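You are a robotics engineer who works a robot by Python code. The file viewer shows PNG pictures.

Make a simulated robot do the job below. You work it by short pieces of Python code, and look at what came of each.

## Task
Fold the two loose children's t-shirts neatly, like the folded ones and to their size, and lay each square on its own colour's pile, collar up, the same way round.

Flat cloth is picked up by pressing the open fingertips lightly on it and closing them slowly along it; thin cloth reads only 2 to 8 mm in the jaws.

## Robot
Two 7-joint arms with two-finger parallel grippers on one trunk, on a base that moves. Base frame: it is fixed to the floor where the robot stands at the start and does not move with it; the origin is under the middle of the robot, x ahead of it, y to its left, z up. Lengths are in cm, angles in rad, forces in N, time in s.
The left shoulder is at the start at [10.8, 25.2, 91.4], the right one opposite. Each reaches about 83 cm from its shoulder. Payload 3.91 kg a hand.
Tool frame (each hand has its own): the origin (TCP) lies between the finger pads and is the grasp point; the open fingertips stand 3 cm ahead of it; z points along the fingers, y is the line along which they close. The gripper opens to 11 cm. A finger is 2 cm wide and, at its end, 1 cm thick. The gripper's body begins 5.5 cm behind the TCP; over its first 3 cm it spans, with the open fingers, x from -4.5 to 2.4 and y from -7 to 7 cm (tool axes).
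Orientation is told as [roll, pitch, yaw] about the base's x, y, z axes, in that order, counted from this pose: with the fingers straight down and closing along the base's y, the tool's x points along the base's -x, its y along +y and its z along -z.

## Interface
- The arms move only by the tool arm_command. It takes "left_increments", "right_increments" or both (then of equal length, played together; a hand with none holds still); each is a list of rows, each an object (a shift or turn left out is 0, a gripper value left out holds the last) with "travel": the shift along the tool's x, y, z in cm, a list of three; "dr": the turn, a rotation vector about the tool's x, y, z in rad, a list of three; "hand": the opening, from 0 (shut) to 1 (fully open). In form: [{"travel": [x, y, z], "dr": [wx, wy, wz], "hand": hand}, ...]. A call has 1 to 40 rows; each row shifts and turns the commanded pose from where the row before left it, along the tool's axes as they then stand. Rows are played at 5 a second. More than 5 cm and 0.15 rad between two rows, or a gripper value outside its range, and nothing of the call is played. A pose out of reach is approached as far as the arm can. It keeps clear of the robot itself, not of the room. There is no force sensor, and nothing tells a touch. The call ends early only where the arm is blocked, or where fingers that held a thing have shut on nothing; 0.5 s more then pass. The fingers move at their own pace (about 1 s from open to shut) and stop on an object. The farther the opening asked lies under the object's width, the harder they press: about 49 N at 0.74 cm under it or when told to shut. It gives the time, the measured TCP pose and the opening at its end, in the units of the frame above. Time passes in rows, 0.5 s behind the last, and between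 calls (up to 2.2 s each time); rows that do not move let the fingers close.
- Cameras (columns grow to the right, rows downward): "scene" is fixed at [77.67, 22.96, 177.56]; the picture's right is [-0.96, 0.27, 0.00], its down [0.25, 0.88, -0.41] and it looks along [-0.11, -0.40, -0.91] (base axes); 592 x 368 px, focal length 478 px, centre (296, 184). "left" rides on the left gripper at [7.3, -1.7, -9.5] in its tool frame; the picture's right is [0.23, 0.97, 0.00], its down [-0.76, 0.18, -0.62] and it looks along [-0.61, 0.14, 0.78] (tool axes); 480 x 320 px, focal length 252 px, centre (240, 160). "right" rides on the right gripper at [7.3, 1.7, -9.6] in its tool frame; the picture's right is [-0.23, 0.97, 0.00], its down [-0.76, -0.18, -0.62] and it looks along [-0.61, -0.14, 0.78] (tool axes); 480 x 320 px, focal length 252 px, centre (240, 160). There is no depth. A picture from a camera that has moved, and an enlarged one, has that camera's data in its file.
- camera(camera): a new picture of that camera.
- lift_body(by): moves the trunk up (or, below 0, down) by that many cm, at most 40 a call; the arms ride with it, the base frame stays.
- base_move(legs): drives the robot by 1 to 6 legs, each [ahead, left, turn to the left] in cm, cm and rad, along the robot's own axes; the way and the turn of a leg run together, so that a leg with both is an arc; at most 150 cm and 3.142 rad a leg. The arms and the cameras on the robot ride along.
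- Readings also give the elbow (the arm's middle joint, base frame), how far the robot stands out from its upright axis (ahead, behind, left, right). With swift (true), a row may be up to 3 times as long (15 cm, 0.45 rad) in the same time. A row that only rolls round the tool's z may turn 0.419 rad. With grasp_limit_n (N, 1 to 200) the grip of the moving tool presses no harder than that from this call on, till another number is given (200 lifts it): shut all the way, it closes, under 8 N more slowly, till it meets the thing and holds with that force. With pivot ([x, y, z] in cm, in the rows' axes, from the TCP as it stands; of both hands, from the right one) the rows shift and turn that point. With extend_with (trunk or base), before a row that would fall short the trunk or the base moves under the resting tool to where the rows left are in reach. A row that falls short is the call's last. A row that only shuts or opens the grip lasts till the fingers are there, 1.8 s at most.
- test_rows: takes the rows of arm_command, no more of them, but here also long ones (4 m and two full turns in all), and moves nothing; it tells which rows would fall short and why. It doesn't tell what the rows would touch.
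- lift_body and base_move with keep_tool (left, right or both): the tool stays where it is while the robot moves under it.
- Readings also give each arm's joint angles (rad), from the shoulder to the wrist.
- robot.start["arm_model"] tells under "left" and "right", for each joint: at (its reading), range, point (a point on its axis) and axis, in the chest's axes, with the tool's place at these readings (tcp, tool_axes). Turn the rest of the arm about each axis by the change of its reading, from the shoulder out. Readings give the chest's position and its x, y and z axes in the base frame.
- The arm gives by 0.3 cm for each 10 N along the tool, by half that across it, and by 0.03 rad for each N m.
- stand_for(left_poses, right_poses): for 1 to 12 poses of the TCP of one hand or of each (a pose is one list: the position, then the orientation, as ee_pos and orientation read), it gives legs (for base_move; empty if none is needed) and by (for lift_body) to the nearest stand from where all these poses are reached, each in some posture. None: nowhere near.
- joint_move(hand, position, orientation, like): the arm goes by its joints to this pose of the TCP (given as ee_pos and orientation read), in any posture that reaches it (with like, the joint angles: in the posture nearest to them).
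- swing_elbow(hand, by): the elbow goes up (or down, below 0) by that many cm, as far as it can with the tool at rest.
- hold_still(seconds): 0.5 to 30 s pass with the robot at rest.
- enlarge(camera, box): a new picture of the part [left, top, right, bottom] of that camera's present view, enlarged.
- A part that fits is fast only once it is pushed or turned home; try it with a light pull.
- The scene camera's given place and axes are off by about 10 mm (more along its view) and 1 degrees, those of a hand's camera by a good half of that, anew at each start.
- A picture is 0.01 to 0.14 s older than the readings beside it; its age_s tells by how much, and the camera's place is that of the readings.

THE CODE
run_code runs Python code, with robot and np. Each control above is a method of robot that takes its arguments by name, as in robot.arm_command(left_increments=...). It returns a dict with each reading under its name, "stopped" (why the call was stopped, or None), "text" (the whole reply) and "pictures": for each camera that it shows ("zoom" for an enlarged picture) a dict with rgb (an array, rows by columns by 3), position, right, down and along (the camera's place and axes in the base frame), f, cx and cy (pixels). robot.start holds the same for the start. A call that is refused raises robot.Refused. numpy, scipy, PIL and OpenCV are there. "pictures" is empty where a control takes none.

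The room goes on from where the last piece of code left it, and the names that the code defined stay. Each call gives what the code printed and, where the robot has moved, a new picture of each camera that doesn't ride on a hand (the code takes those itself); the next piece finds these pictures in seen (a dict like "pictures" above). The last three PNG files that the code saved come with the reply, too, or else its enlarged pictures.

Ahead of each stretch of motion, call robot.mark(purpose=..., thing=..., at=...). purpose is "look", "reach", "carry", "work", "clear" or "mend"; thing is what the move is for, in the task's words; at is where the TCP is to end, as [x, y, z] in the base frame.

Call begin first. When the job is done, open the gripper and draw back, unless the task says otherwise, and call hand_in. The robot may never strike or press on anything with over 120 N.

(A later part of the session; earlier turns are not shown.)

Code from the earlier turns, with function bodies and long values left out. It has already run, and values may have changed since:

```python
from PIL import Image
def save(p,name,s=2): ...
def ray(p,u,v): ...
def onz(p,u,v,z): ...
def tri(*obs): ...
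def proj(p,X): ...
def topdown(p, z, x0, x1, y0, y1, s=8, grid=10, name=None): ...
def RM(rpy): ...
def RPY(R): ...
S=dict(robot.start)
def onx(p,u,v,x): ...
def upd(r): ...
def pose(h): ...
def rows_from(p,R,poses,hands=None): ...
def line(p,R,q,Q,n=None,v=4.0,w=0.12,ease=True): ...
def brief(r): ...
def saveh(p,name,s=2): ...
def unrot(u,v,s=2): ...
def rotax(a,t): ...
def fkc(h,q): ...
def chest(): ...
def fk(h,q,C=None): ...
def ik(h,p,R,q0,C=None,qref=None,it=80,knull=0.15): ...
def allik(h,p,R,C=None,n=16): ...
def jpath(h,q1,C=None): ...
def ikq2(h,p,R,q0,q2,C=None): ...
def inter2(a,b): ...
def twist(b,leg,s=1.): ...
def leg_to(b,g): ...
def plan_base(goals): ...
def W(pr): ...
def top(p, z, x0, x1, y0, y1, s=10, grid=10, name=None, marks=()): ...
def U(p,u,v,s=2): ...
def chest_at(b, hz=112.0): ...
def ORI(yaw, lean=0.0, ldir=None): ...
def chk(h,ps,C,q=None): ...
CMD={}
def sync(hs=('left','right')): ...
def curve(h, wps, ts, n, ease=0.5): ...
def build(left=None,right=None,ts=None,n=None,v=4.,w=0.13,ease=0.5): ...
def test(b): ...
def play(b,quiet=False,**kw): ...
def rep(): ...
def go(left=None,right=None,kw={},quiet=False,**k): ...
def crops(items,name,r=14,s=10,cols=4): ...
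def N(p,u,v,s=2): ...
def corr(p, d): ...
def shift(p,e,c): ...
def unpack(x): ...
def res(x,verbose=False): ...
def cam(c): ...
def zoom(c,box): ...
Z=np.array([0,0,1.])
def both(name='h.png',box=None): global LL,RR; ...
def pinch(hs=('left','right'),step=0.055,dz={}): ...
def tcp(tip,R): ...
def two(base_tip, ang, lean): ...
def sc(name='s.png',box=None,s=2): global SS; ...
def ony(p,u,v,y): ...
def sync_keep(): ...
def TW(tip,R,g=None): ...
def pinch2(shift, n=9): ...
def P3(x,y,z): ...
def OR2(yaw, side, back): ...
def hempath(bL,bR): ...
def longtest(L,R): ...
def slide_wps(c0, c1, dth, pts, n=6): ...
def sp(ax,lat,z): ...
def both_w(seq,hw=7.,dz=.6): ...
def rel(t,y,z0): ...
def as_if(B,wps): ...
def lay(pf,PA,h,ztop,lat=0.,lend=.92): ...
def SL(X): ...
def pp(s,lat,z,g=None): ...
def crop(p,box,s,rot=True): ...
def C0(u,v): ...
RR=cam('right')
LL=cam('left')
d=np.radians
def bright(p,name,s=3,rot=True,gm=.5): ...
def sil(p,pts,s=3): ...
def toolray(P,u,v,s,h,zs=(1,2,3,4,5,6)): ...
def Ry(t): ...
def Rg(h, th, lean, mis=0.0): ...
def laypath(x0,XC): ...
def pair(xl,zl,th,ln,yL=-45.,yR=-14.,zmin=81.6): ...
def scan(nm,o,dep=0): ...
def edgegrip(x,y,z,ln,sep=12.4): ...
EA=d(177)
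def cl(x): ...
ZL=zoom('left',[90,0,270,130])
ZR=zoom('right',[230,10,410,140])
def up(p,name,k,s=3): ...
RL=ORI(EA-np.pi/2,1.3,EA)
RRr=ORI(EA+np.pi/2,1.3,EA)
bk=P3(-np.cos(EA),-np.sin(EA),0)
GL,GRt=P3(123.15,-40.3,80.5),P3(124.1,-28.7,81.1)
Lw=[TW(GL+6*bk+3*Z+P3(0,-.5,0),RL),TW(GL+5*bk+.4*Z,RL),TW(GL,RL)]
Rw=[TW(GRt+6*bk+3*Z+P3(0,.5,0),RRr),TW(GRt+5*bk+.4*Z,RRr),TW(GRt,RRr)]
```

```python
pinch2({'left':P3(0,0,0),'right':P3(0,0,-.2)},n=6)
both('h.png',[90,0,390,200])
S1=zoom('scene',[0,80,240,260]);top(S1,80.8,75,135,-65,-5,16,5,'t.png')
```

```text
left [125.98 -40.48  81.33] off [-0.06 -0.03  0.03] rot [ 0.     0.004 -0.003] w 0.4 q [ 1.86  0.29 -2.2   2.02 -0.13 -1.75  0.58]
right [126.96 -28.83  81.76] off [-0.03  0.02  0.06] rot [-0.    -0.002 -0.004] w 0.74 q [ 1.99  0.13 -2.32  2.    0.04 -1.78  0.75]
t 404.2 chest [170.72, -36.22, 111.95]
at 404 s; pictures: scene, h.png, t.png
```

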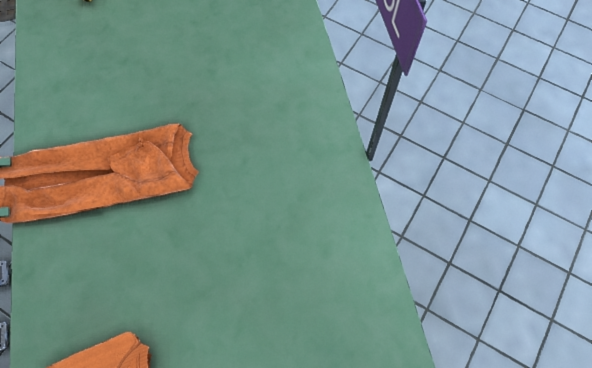

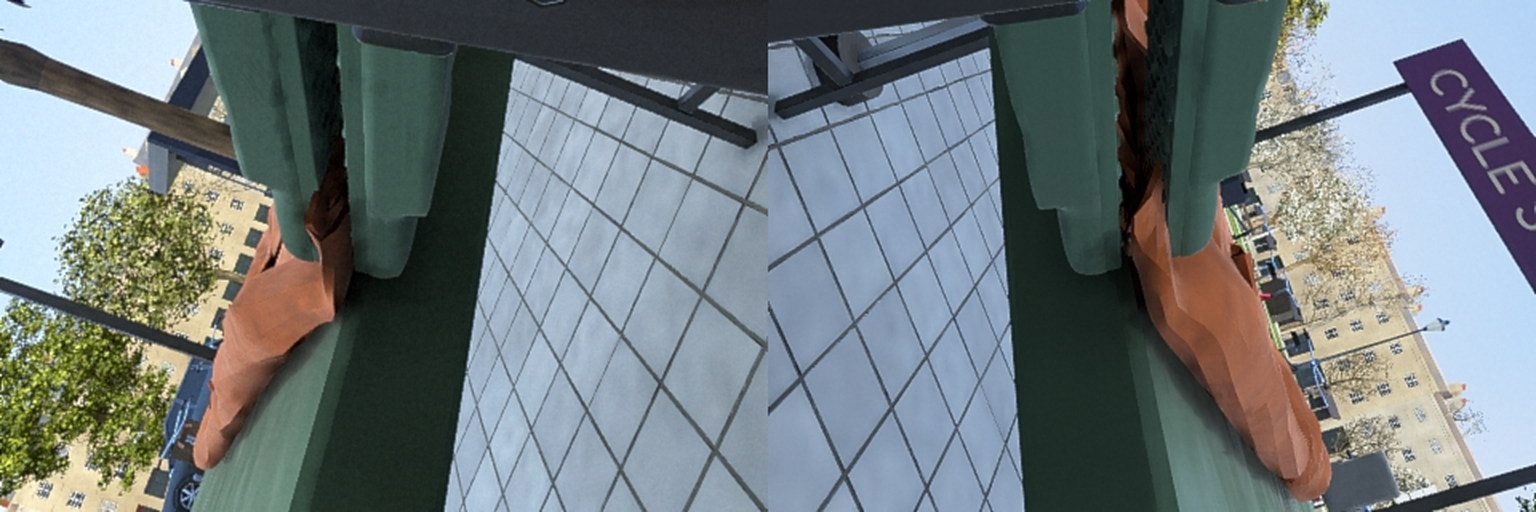

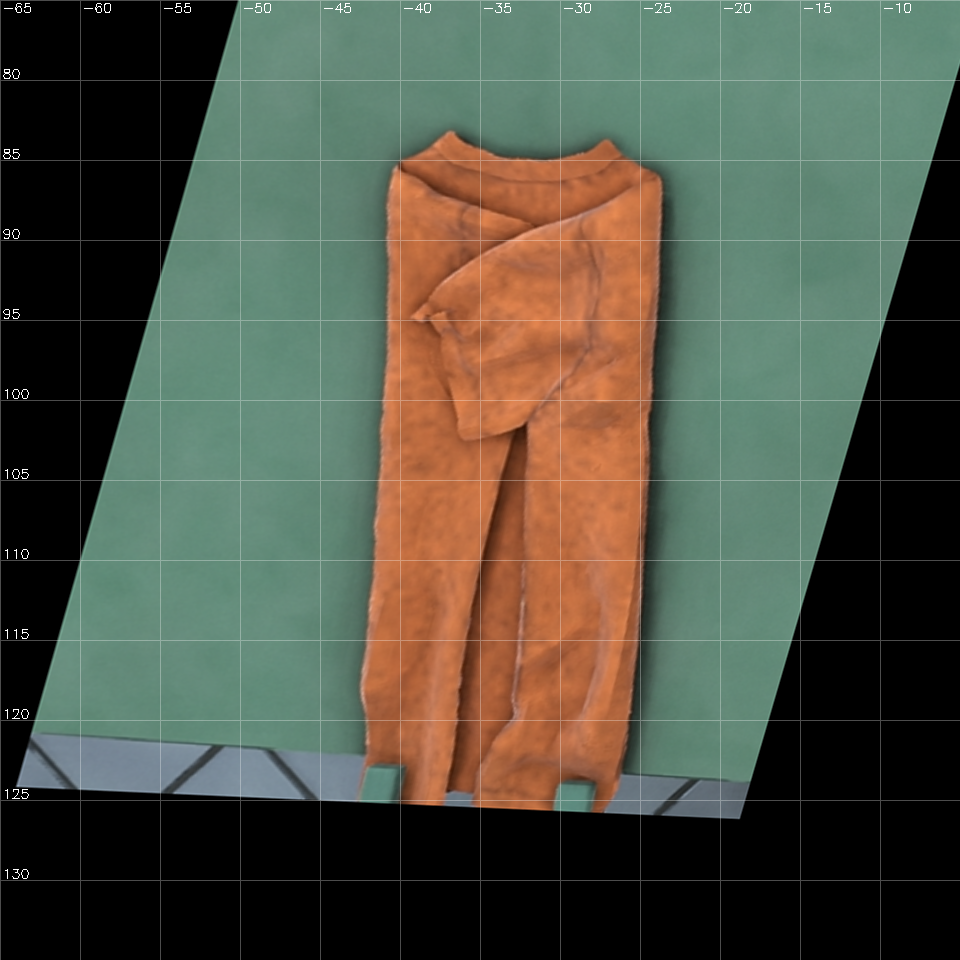

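```python
def cy(x): return -34.5+(123.6-x)*(2.35/34.7)
def hem(x,z,ln,sep=11.8):
    a,b_=edgegrip(x,cy(x),z,ln,sep);return a,(b_[0]+.5*Z,)+b_[1:]
P=[hem(123.5,83.5,1.0,11.65),hem(122,87,.55),hem(119,90.3,.1)]
robot.mark(purpose='work',thing='orange t-shirt',at=[89,-32.2,86])
if go([a[0] for a in P],[a[1] for a in P],v=3,w=.13):
    b=np.array(S['robot x, y, heading'])
    r=upd(robot.base_move(legs=[leg_to(b,[b[0]-27.5,b[1]+27.5*2.35/34.7,b[2]])]));print(r['stopped']);sync();rep();print(S['robot x, y, heading'])
both('h.png')
S1=zoom('scene',[0,80,240,260]);top(S1,80.8,75,135,-65,-5,16,5,'t.png')
```

```text
12 rows: every row is in reach
left [118.9  -40.1   93.23] off [-0.09 -0.   -0.06] rot [ 0.004 -0.002  0.002] w 0.4 q [ 2.14  0.34 -1.62  1.48  1.54 -1.5  -0.42]
right [119.57 -28.32  93.78] off [-0.04 -0.01 -0.01] rot [-0.003 -0.002  0.002] w 0.47 q [ 2.25  0.28 -1.76  1.45  1.66 -1.4  -0.42]
t 407.4 chest [170.7, -36.21, 111.95]
None
left [ 91.48 -38.19  93.22] off [0. 0. 0.] rot [0. 0. 0.] w 0.4 q [ 2.14  0.34 -1.62  1.48  1.54 -1.5  -0.42]
right [ 92.06 -26.4   93.75] off [0. 0. 0.] rot [0. 0. 0.] w 0.47 q [ 2.25  0.28 -1.76  1.45  1.66 -1.4  -0.42]
t 409.6 chest [143.19, -34.27, 111.93]
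[148.58, -34.43, 3.084]
at 410 s; pictures: scene, h.png, t.png
```

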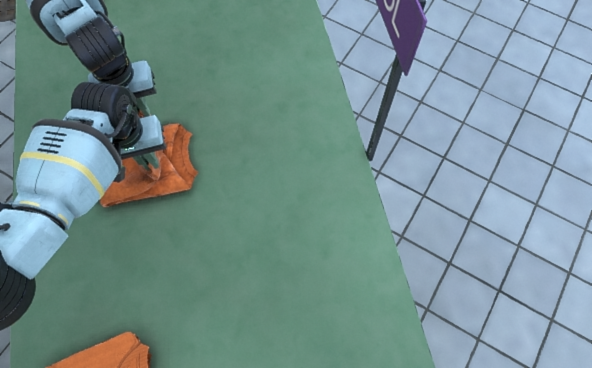

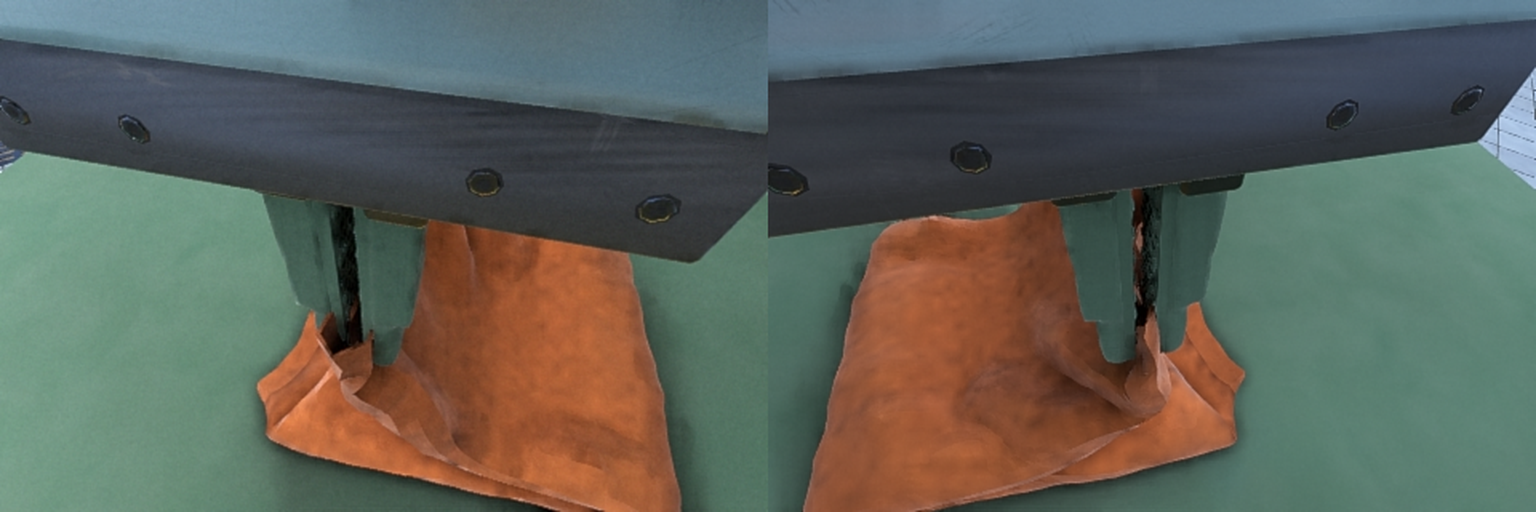

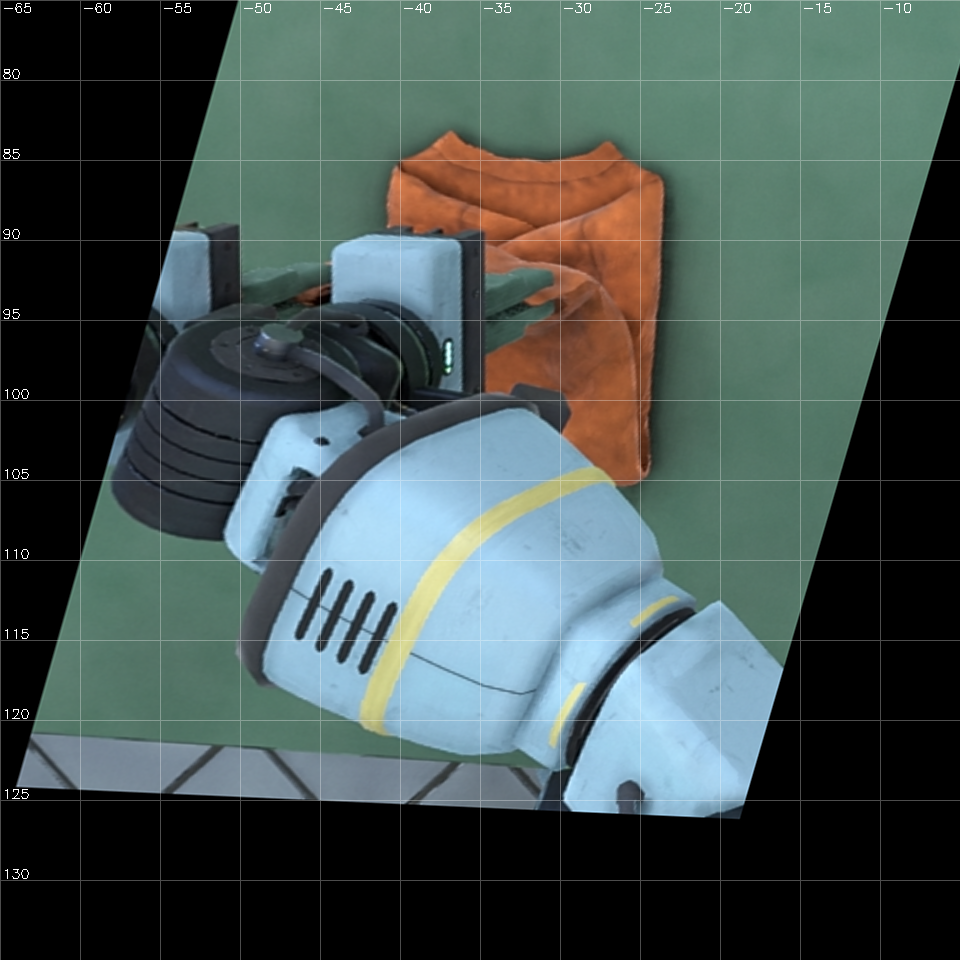

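```python
P=[hem(89.8,86.5,-.1,11.9),hem(88.7,83.0,-.3,12)]
go([a[0] for a in P],[a[1] for a in P],v=2.5,w=.1)
both('h.png')
S1=zoom('scene',[0,80,240,260]);top(S1,81.5,75,115,-52,-12,24,2,'t.png')
```

```text
5 rows: every row is in reach
left [ 87.52 -38.01  85.88] off [0.02 0.07 0.01] rot [ 0.005  0.002 -0.001] w 0.4 q [ 1.97  0.02 -1.6   0.67  1.71 -1.7  -0.92]
right [ 88.15 -26.11  86.47] off [ 0.02 -0.01  0.1 ] rot [-0.004  0.003 -0.004] w 0.46 q [ 2.02 -0.04 -1.73  0.61  1.84 -1.67 -0.93]
t 411.1 chest [143.23, -34.28, 111.94]
at 411 s; pictures: scene, h.png, t.png
```

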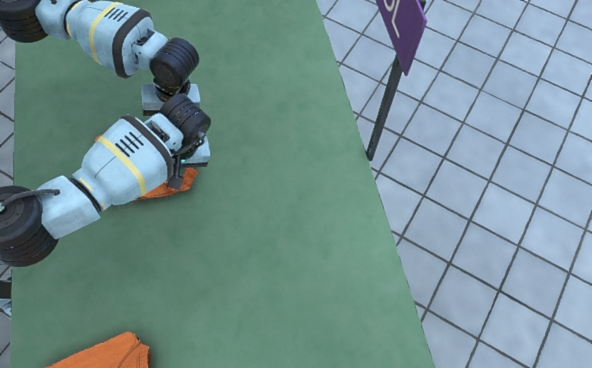

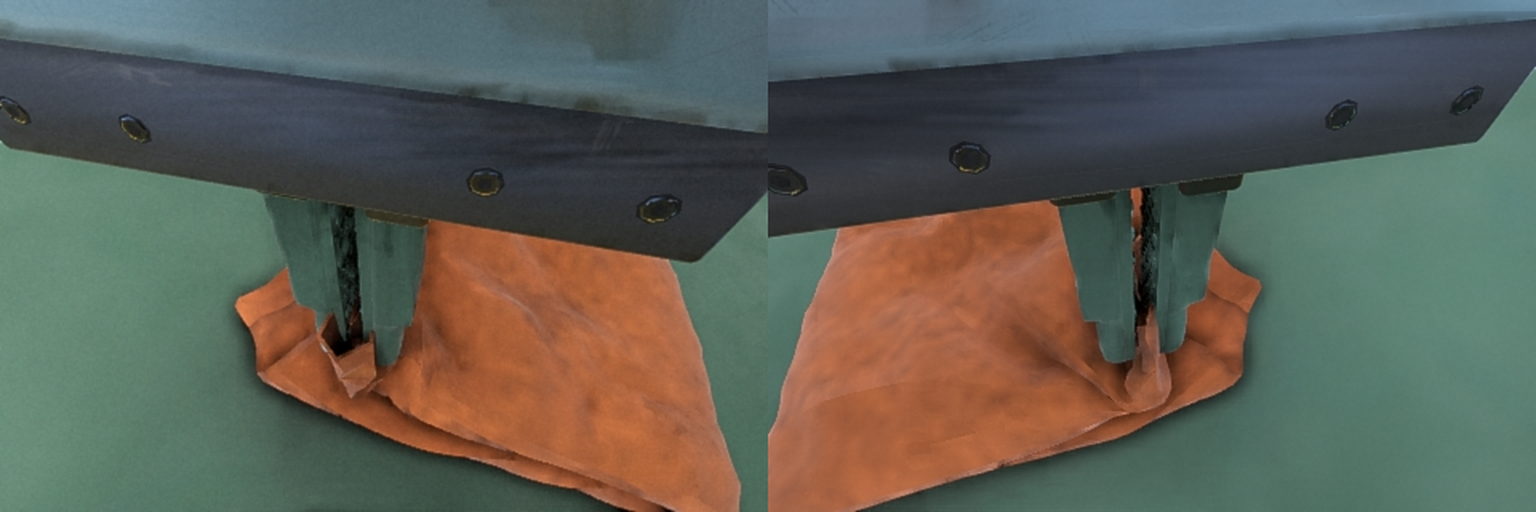

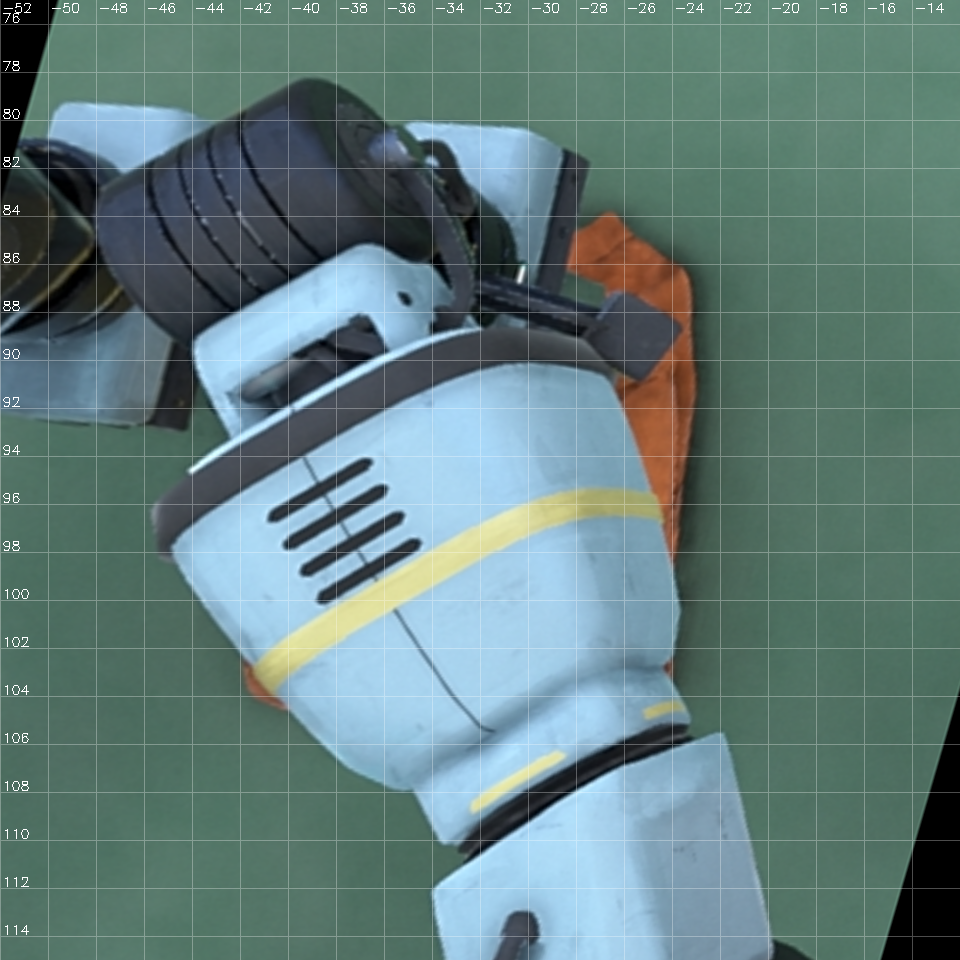

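```python
P=[hem(87.5,83.35,-.2,12),hem(85.2,83.3,0,12),hem(83,83.3,.1,12),hem(84,89,.1,13)];gs=[.28,.3,.3,.3]
robot.mark(purpose='clear',thing='orange t-shirt',at=[84,-32,92])
go([a[0][:2]+(g,) for a,g in zip(P,gs)],[a[1][:2]+(g,) for a,g in zip(P,gs)],ts=[.3,.52,.72,1],n=14,ease=.2)
both('h.png')
ims=[top(LL,82,78,110,-48,-16,20,2),top(RR,82,78,110,-48,-16,20,2)];Image.fromarray(np.hstack(ims)).save('t.png')
```

```text
14 rows: every row is in reach
left [ 83.99 -38.37  91.99] off [ 0.03 -0.05  0.  ] rot [-0.    -0.001  0.002] w 3.15 q [ 2.12  0.2  -1.64  1.07  1.56 -1.47 -0.69]
right [ 84.7  -25.32  92.5 ] off [0.06 0.02 0.01] rot [ 0.002 -0.002  0.   ] w 3.15 q [ 2.19  0.14 -1.78  1.03  1.69 -1.4  -0.7 ]
t 414.5 chest [143.22, -34.27, 111.83]
at 414 s; pictures: scene, h.png, t.png
```

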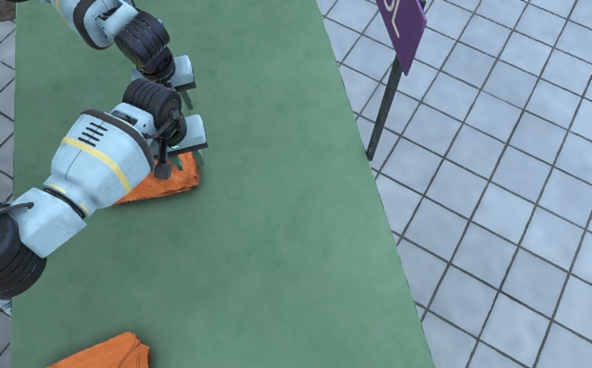

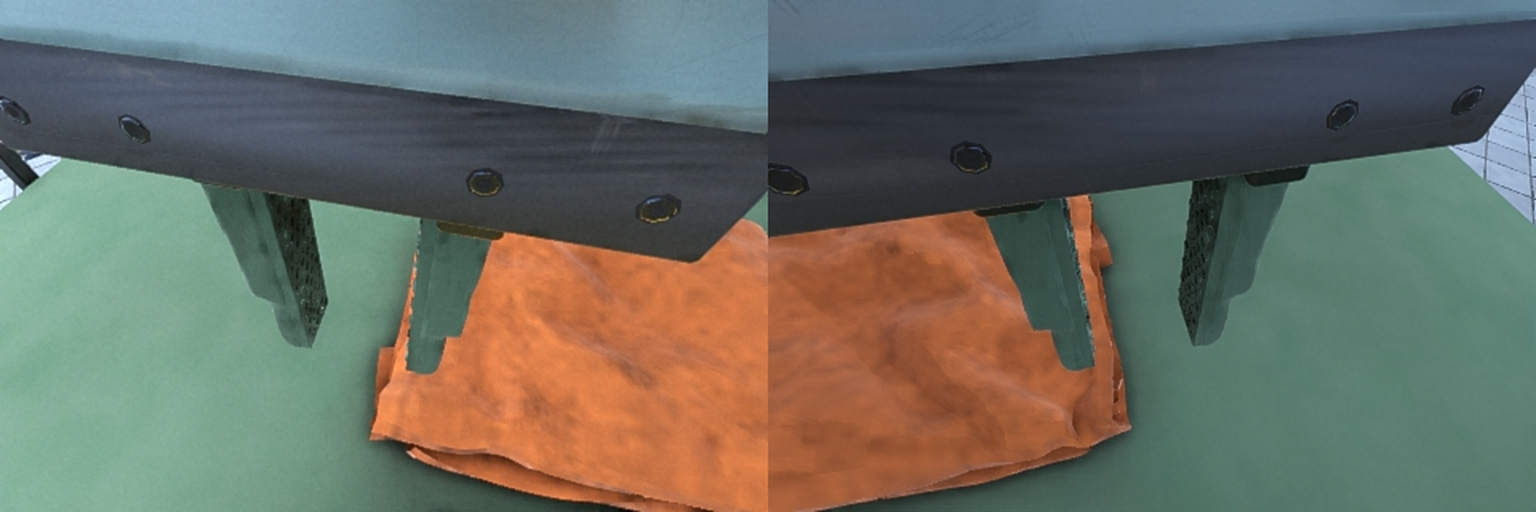

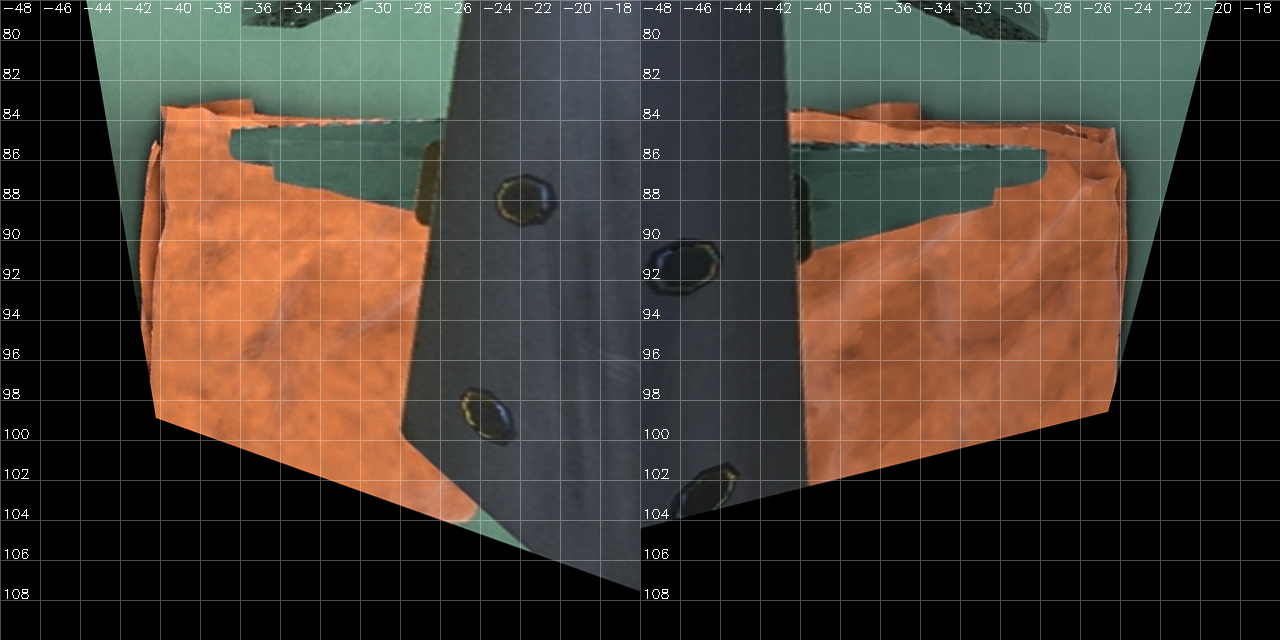

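```python
PA=d(187);pf=P3(121.5,13.3,0)
def carry(h,B0,B1):
    y0=EA+(np.pi/2 if h=='right' else -np.pi/2);y1=PA+(np.pi/2 if h=='left' else -np.pi/2)
    g=[TW(P3(129,-34.3,84),ORI(y0,1.0,EA)),TW(P3(123.7,-34,80.8),ORI(y0,1.05,EA)),TW(P3(119,-34,92),ORI(y0,.6,EA)),TW(P3(116,-34,105),ORI(y0,.2,EA))]
    w=as_if(B0,g);l=as_if(B1,lay(pf,PA,h,84.))
    db=B1[2]-B0[2];ym=[y0+(y1-db-y0)*s for s in(.33,.66)]
    w+=as_if(B0,[TW(P3(116,-34+(6 if h=='right' else -6),106),ORI(y,.25,EA)) for y in ym])
    return w+l
park={'left':TW(W([48,24,104]),ORI(d(90),.35,d(90))),'right':TW(W([48,-24,104]),ORI(d(270),.35,d(270)))}
for h,B1 in[('right',[160,8,d(180)]),('right',[165,4,d(180)]),('right',[160,12,d(187)]),('left',[163,26,d(187)]),('left',[163,30,d(192)])]:
    w=carry(h,[171.6,-36,3.084],B1);o='left' if h=='right' else 'right'
    print(h,B1,end=' ');k={h:[(CMD[h][0]+3*Z,CMD[h][1])]+w,o:[park[o]]*(len(w)+1)};longtest(k['left'],k['right'])
```

```text
right [160, 8, np.float64(3.141592653589793)] right hand would fall short: row 14 (row 14: joint 4, 6 at its end (1 is at the shoulder); short by 3.0 cm and 0.0 rad; the last pose is in reach with the trunk moved by 5.0 cm; with extend_with the robot looks for a place from which the rows are in reach)
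right [165, 4, np.float64(3.141592653589793)] right hand would fall short: row 14 (row 14: joint 4 at its end (1 is at the shoulder); short by 2.0 cm and 0.0 rad; the last pose is in reach with the trunk moved by 5.0 cm; with extend_with the robot looks for a place from which the rows are in reach)
right [160, 12, np.float64(3.263765701229396)] right hand would fall short: row 13, 14 (row 13: joint 6, 7 at its end (1 is at the shoulder); short by 6.8 cm and 0.14 rad; the last pose is in reach with the trunk moved by 5.0 cm; with extend_with the robot looks for a place from which the rows are in reach)
left [163, 26, np.float64(3.263765701229396)] every row is in reach
left [163, 30, np.float64(3.351032163829113)] every row is in reach
at 414 s; pictures: scene
```

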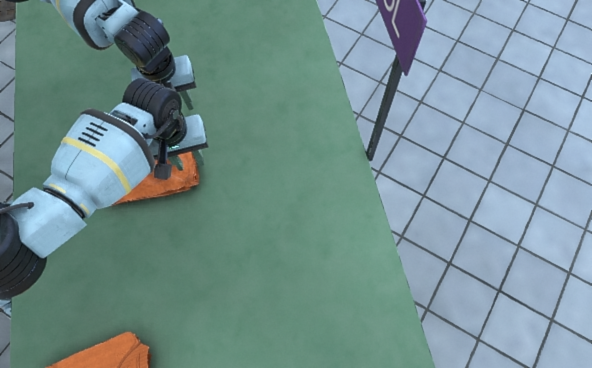

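```python
w=carry('right',[171.6,-36,3.084],[169,3,d(179)]);longtest([park['left']]*(len(w)+1),[(CMD['right'][0]+3*Z,CMD['right'][1])]+w)
Rp=ORI(d(177));PP=P3(96.2,cl(96.2),0)
Rw=[TW(P3(91,-28.5,89),ORI(d(225)),.6),TW(PP+85.5*Z,Rp,.75),TW(PP+81.0*Z,Rp,.75)]
Lw=[TW(P3(89,-48,95),ORI(d(88),.1,d(120))),TW(W([50,23,102]),ORI(d(88),.3,d(90))),park['left']]
robot.mark(purpose='reach',thing='folded orange t-shirt',at=[float(a) for a in Rw[-1][0]])
go(Lw,Rw,ts=[.38,.76,1],n=18,ease=.2)
both('h.png')
S1=zoom('scene',[0,80,240,260]);top(S1,81.8,75,115,-52,-12,24,2,'t.png')
```

```text
every row is in reach
18 rows: every row is in reach
left [ 99.32 -56.66 106.82] off [ 0.07 -0.    0.  ] rot [0.001 0.004 0.004] w 3.15 q [ 2.25  1.02 -1.38  1.86  1.96 -1.58 -0.6 ]
right [ 96.18 -32.63  84.63] off [-0.02 -0.02  0.63] rot [0.    0.002 0.004] w 8.17 q [ 2.15  0.11 -1.9   1.4   1.7  -1.27  1.25]
t 419.1 chest [143.33, -34.28, 111.91]
at 419 s; pictures: scene, h.png, t.png
```

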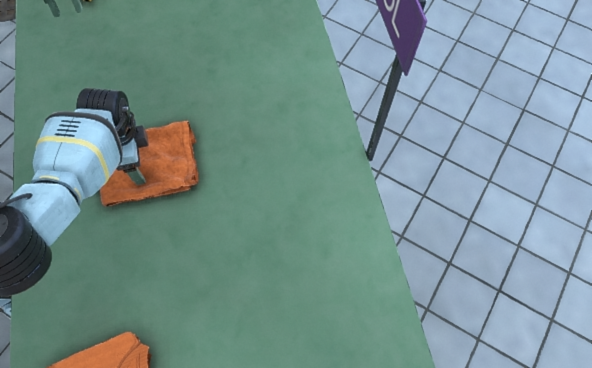

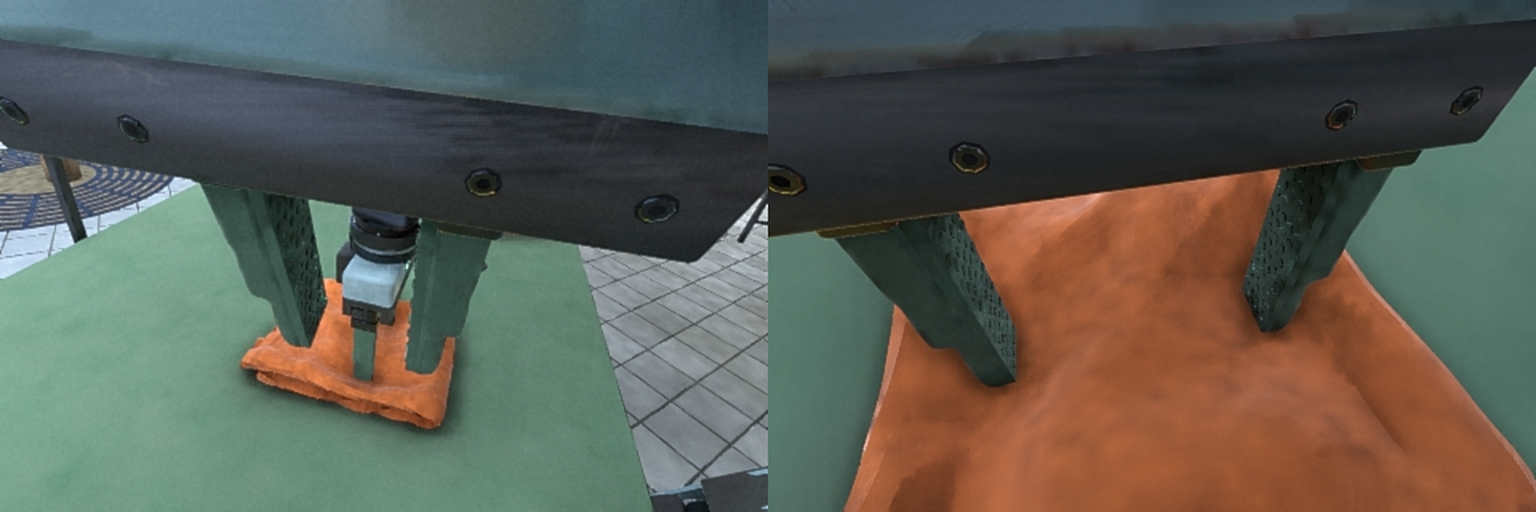

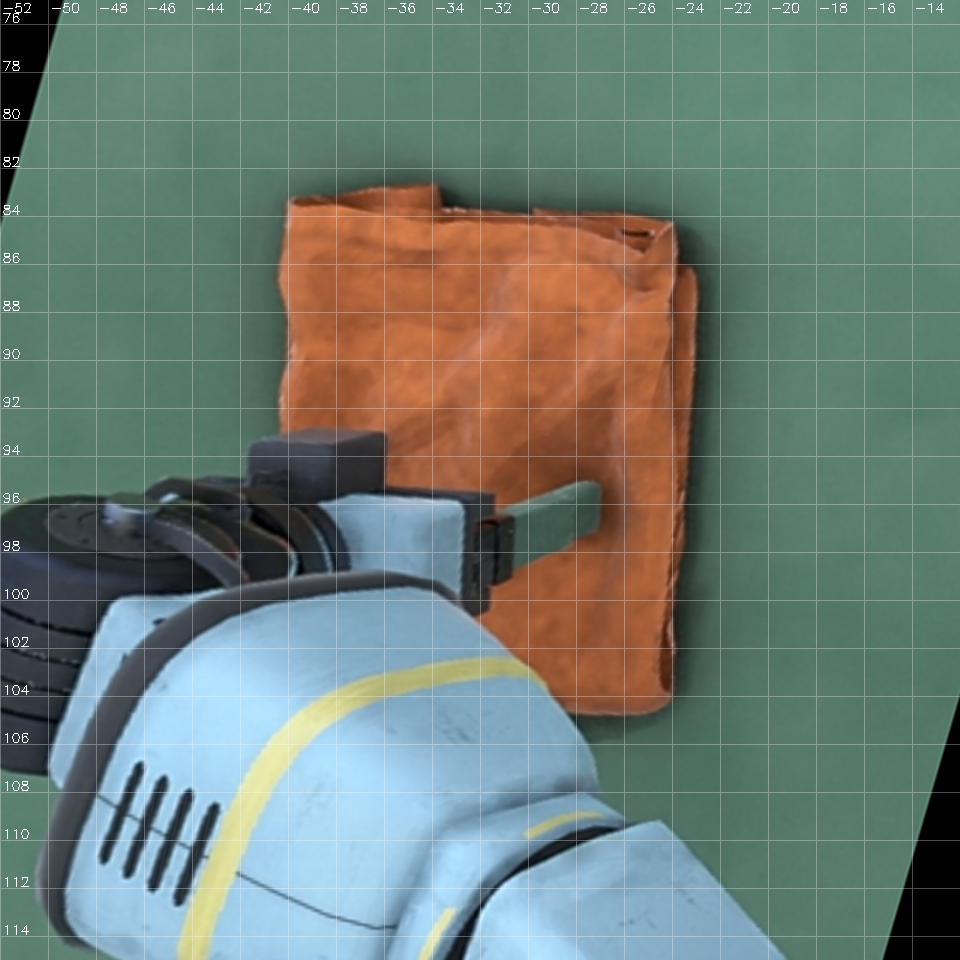

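```python
robot.mark(purpose='work',thing='folded orange t-shirt',at=[119,-33.9,84.6])
c_r=CMD['right'];b0=np.array(S['robot x, y, heading'])
r=upd(robot.base_move(legs=[[-22.8,0.,0.]]));print(r['stopped']);sync();rep();print(S['robot x, y, heading'])
both('h.png')
S1=zoom('scene',[0,80,240,260]);top(S1,81.8,95,135,-52,-12,24,2,'t.png')
ZL=zoom('left',[120,0,400,150]);up(ZL,'zl.png',0,2)
```

```text
None
left [121.59 -57.58 106.87] off [0. 0. 0.] rot [0. 0. 0.] w 3.15 q [ 2.25  1.02 -1.38  1.86  1.96 -1.58 -0.6 ]
right [118.78 -33.53  84.63] off [0. 0. 0.] rot [0. 0. 0.] w 8.15 q [ 2.15  0.11 -1.9   1.4   1.7  -1.27  1.25]
t 423.5 chest [165.85, -35.59, 111.93]
[170.87, -35.83, 3.075]
at 424 s; pictures: scene, h.png, t.png, zl.png
```

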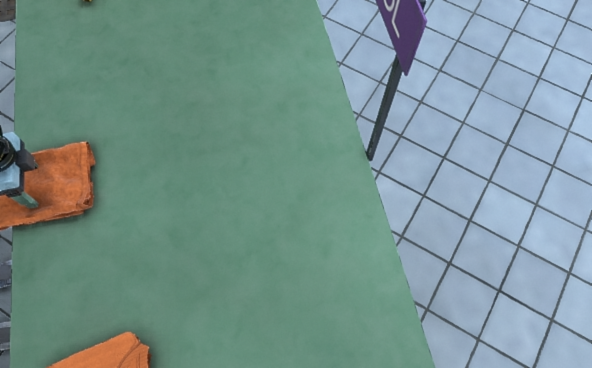

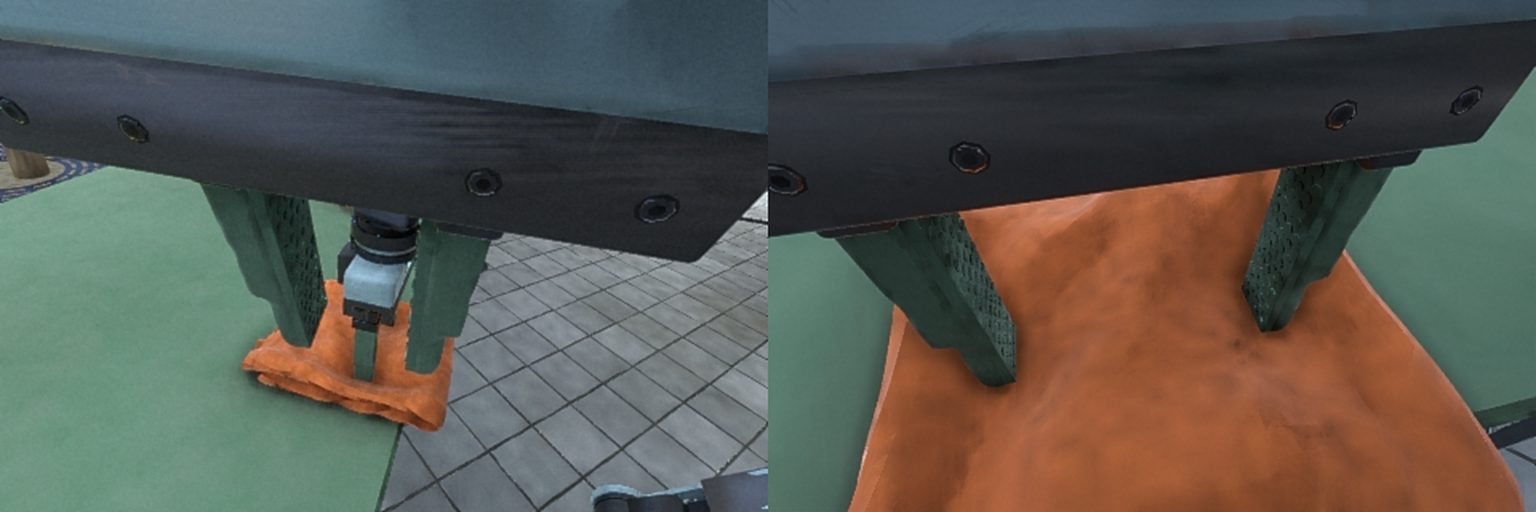

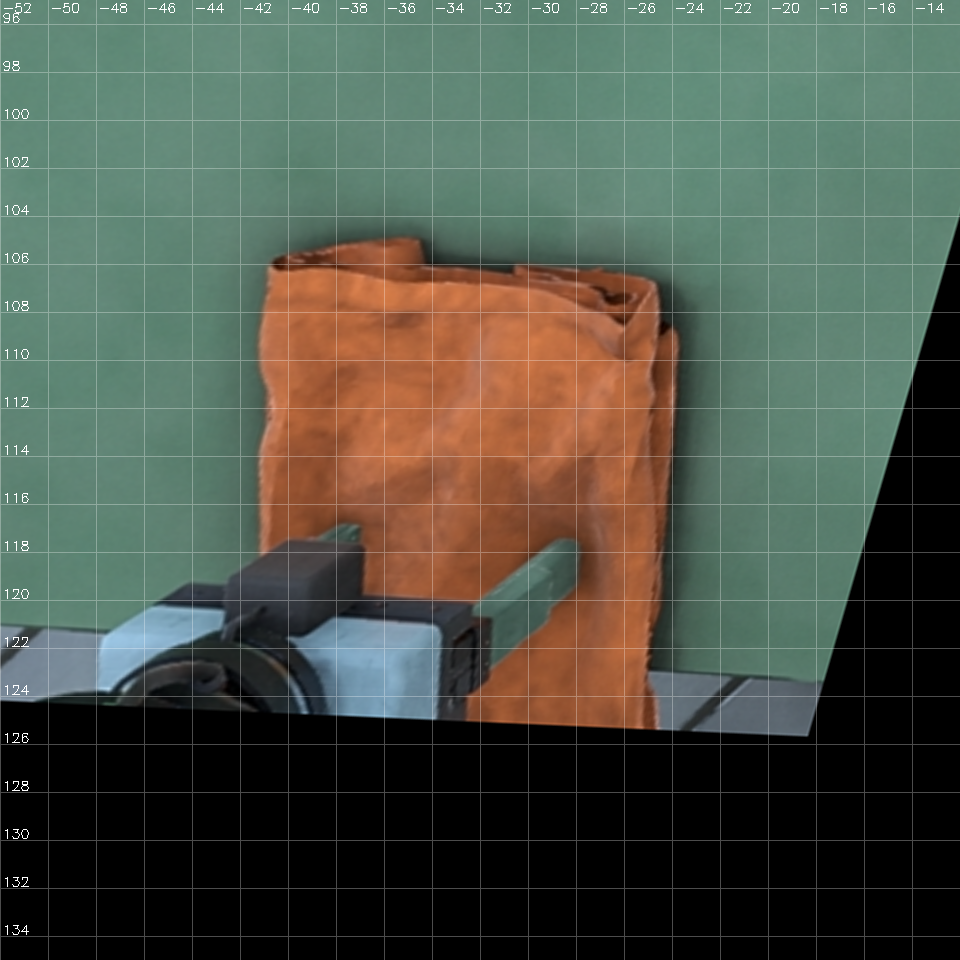

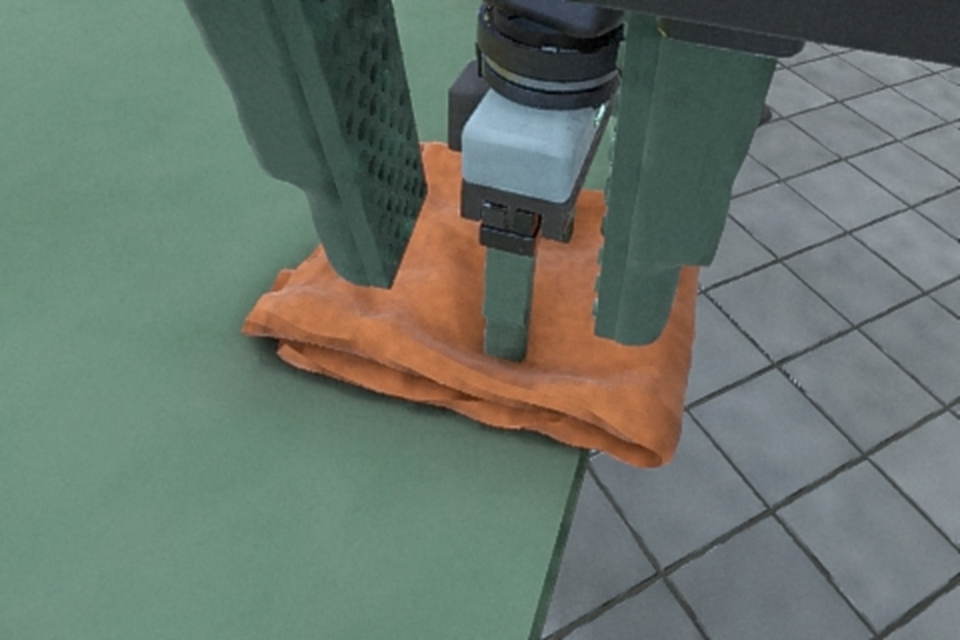

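```python
EA=d(176.5);Re=ORI(EA+np.pi/2,1.02,EA);bk=P3(-np.cos(EA),-np.sin(EA),0)
GE=P3(123.55,-33.8,81.7)
Rw=[TW(P3(119,-33.6,86.5),ORI(d(183)),.72),TW(P3(124,-33.8,89.5),ORI(d(225),.4,EA),.7),TW(GE+5.8*bk+4.5*Z,ORI(d(258),.88,EA),.68),TW(GE+5.3*bk+.2*Z,Re,.68)]
robot.mark(purpose='reach',thing='folded orange t-shirt',at=[float(a) for a in tcp(GE,Re)])
go(None,Rw,v=3.2,w=.14)
both('h.png');ZL=zoom('left',[120,0,400,150]);up(ZL,'zl.png',0,2)
S1=zoom('scene',[0,80,240,260]);top(S1,81.8,95,135,-52,-12,24,2,'t.png')
```

```text
18 rows: every row is in reach
left [121.49 -57.51 106.75] off [-0.1   0.07 -0.12] rot [-0.    -0.001 -0.   ] w 3.15 q [ 2.25  1.02 -1.38  1.86  1.96 -1.58 -0.6 ]
right [131.37 -34.24  83.42] off [-0.02  0.04 -0.05] rot [-0.002 -0.001  0.002] w 7.56 q [ 2.23 -0.21 -2.29  2.16  0.63 -1.73  1.04]
t 427.6 chest [165.75, -35.56, 111.97]
at 428 s; pictures: scene, h.png, zl.png, t.png
```

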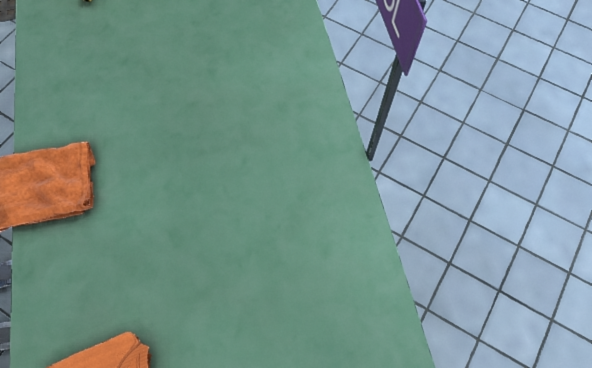

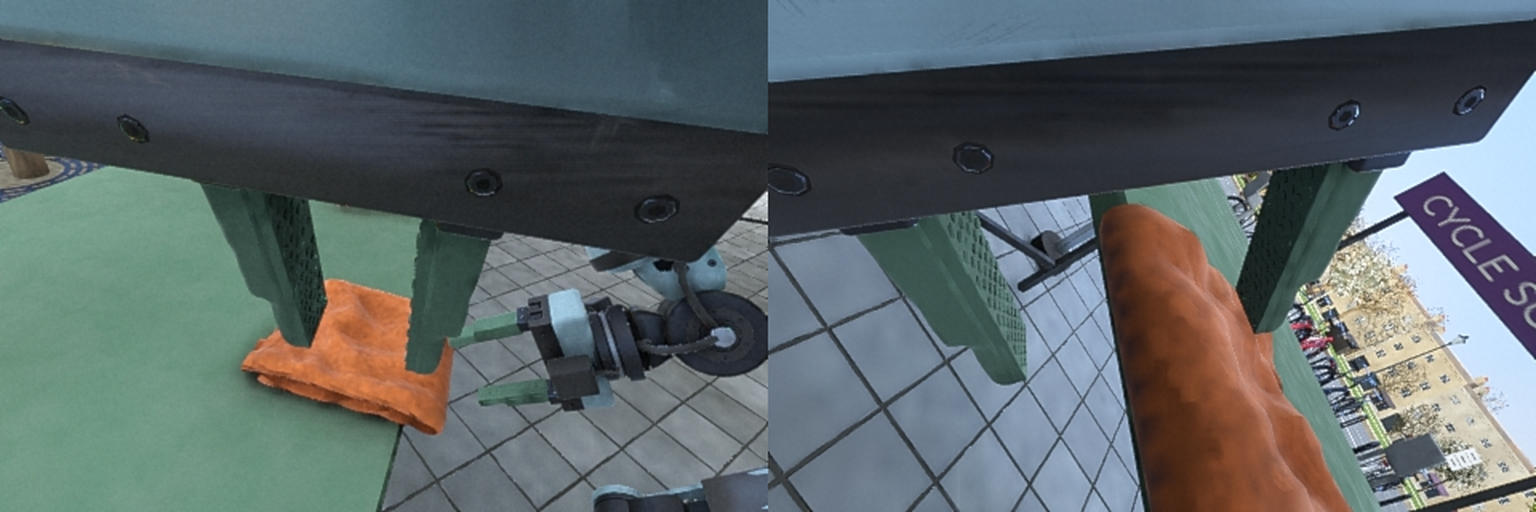

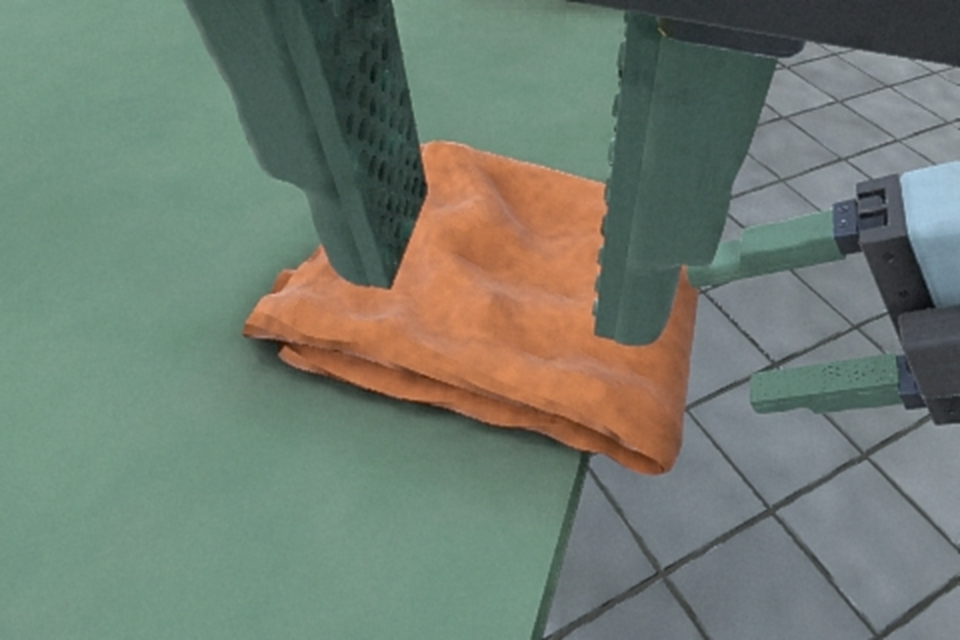

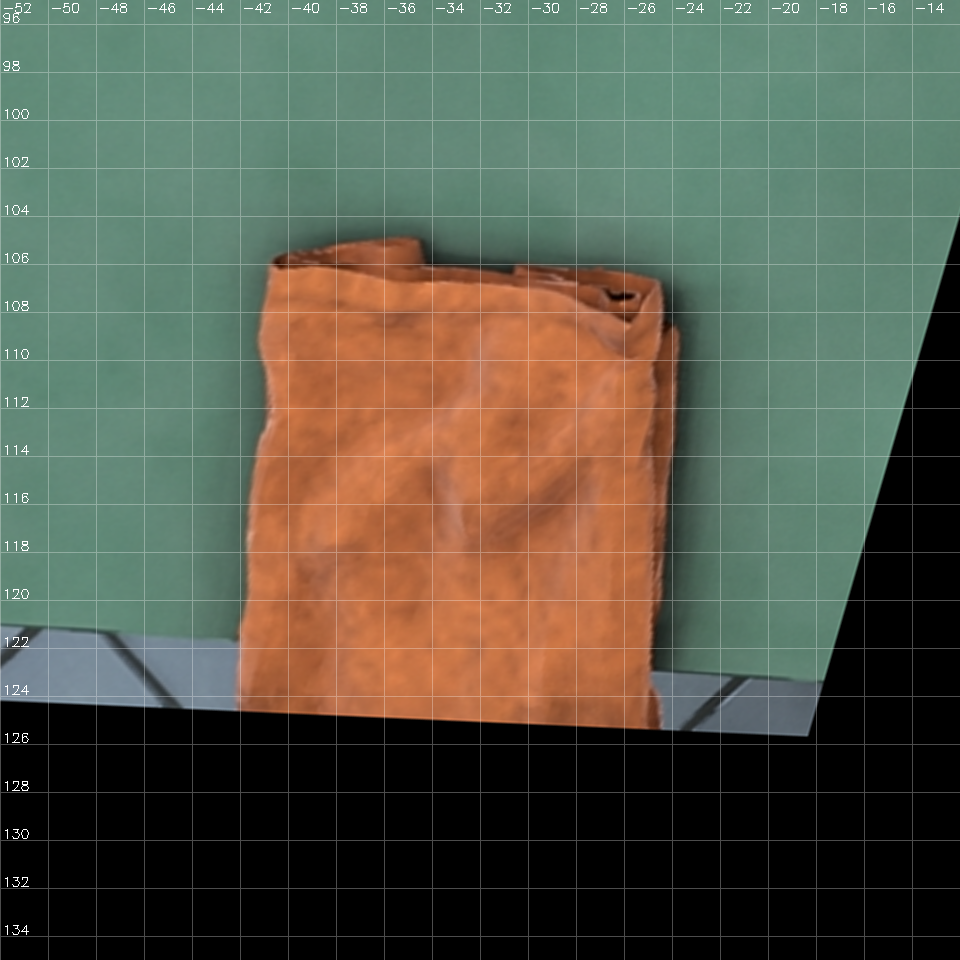

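```python
GE=P3(123.6,-33.55,81.6)
go(None,[TW(GE,Re,.68)],n=4)
ZL0=zoom('left',[120,0,400,150]);up(ZL0,'z0.png',0,2)
p,R=CMD['right'];g=list(np.linspace(.68,0,8)[1:])+[0,0];ps=[(p-.35*Z*min(1,(i+1)/7),R) for i in range(len(g))]
play({'right':(rows_from(p,R,ps,g),ps,g)},grasp_limit_n=30)
both('h.png');ZL=zoom('left',[120,0,400,150]);up(ZL,'zl.png',0,2)
```

```text
4 rows: every row is in reach
left [121.49 -57.54 106.82] off [-0.1   0.04 -0.05] rot [-0.    -0.001 -0.   ] w 3.15 q [ 2.26  1.02 -1.38  1.86  1.96 -1.58 -0.6 ]
right [126.09 -33.67  83.09] off [-0.06  0.04 -0.08] rot [-0.004 -0.002 -0.   ] w 7.56 q [ 2.22 -0.1  -2.29  2.06  0.56 -1.6   0.91]
t 428.7 chest [165.73, -35.56, 111.9]
left [121.51 -57.54 106.8 ] off [-0.08  0.04 -0.07] rot [-0.    -0.001 -0.   ] w 3.15 q [ 2.26  1.02 -1.38  1.86  1.96 -1.58 -0.6 ]
right [126.   -33.71  82.89] off [-0.15 -0.    0.07] rot [-0.003  0.012 -0.   ] w 0.72 q [ 2.22 -0.11 -2.3   2.05  0.55 -1.61  0.92]
t 432.9 chest [165.75, -35.57, 111.91]
at 433 s; pictures: scene, z0.png, h.png, zl.png
```

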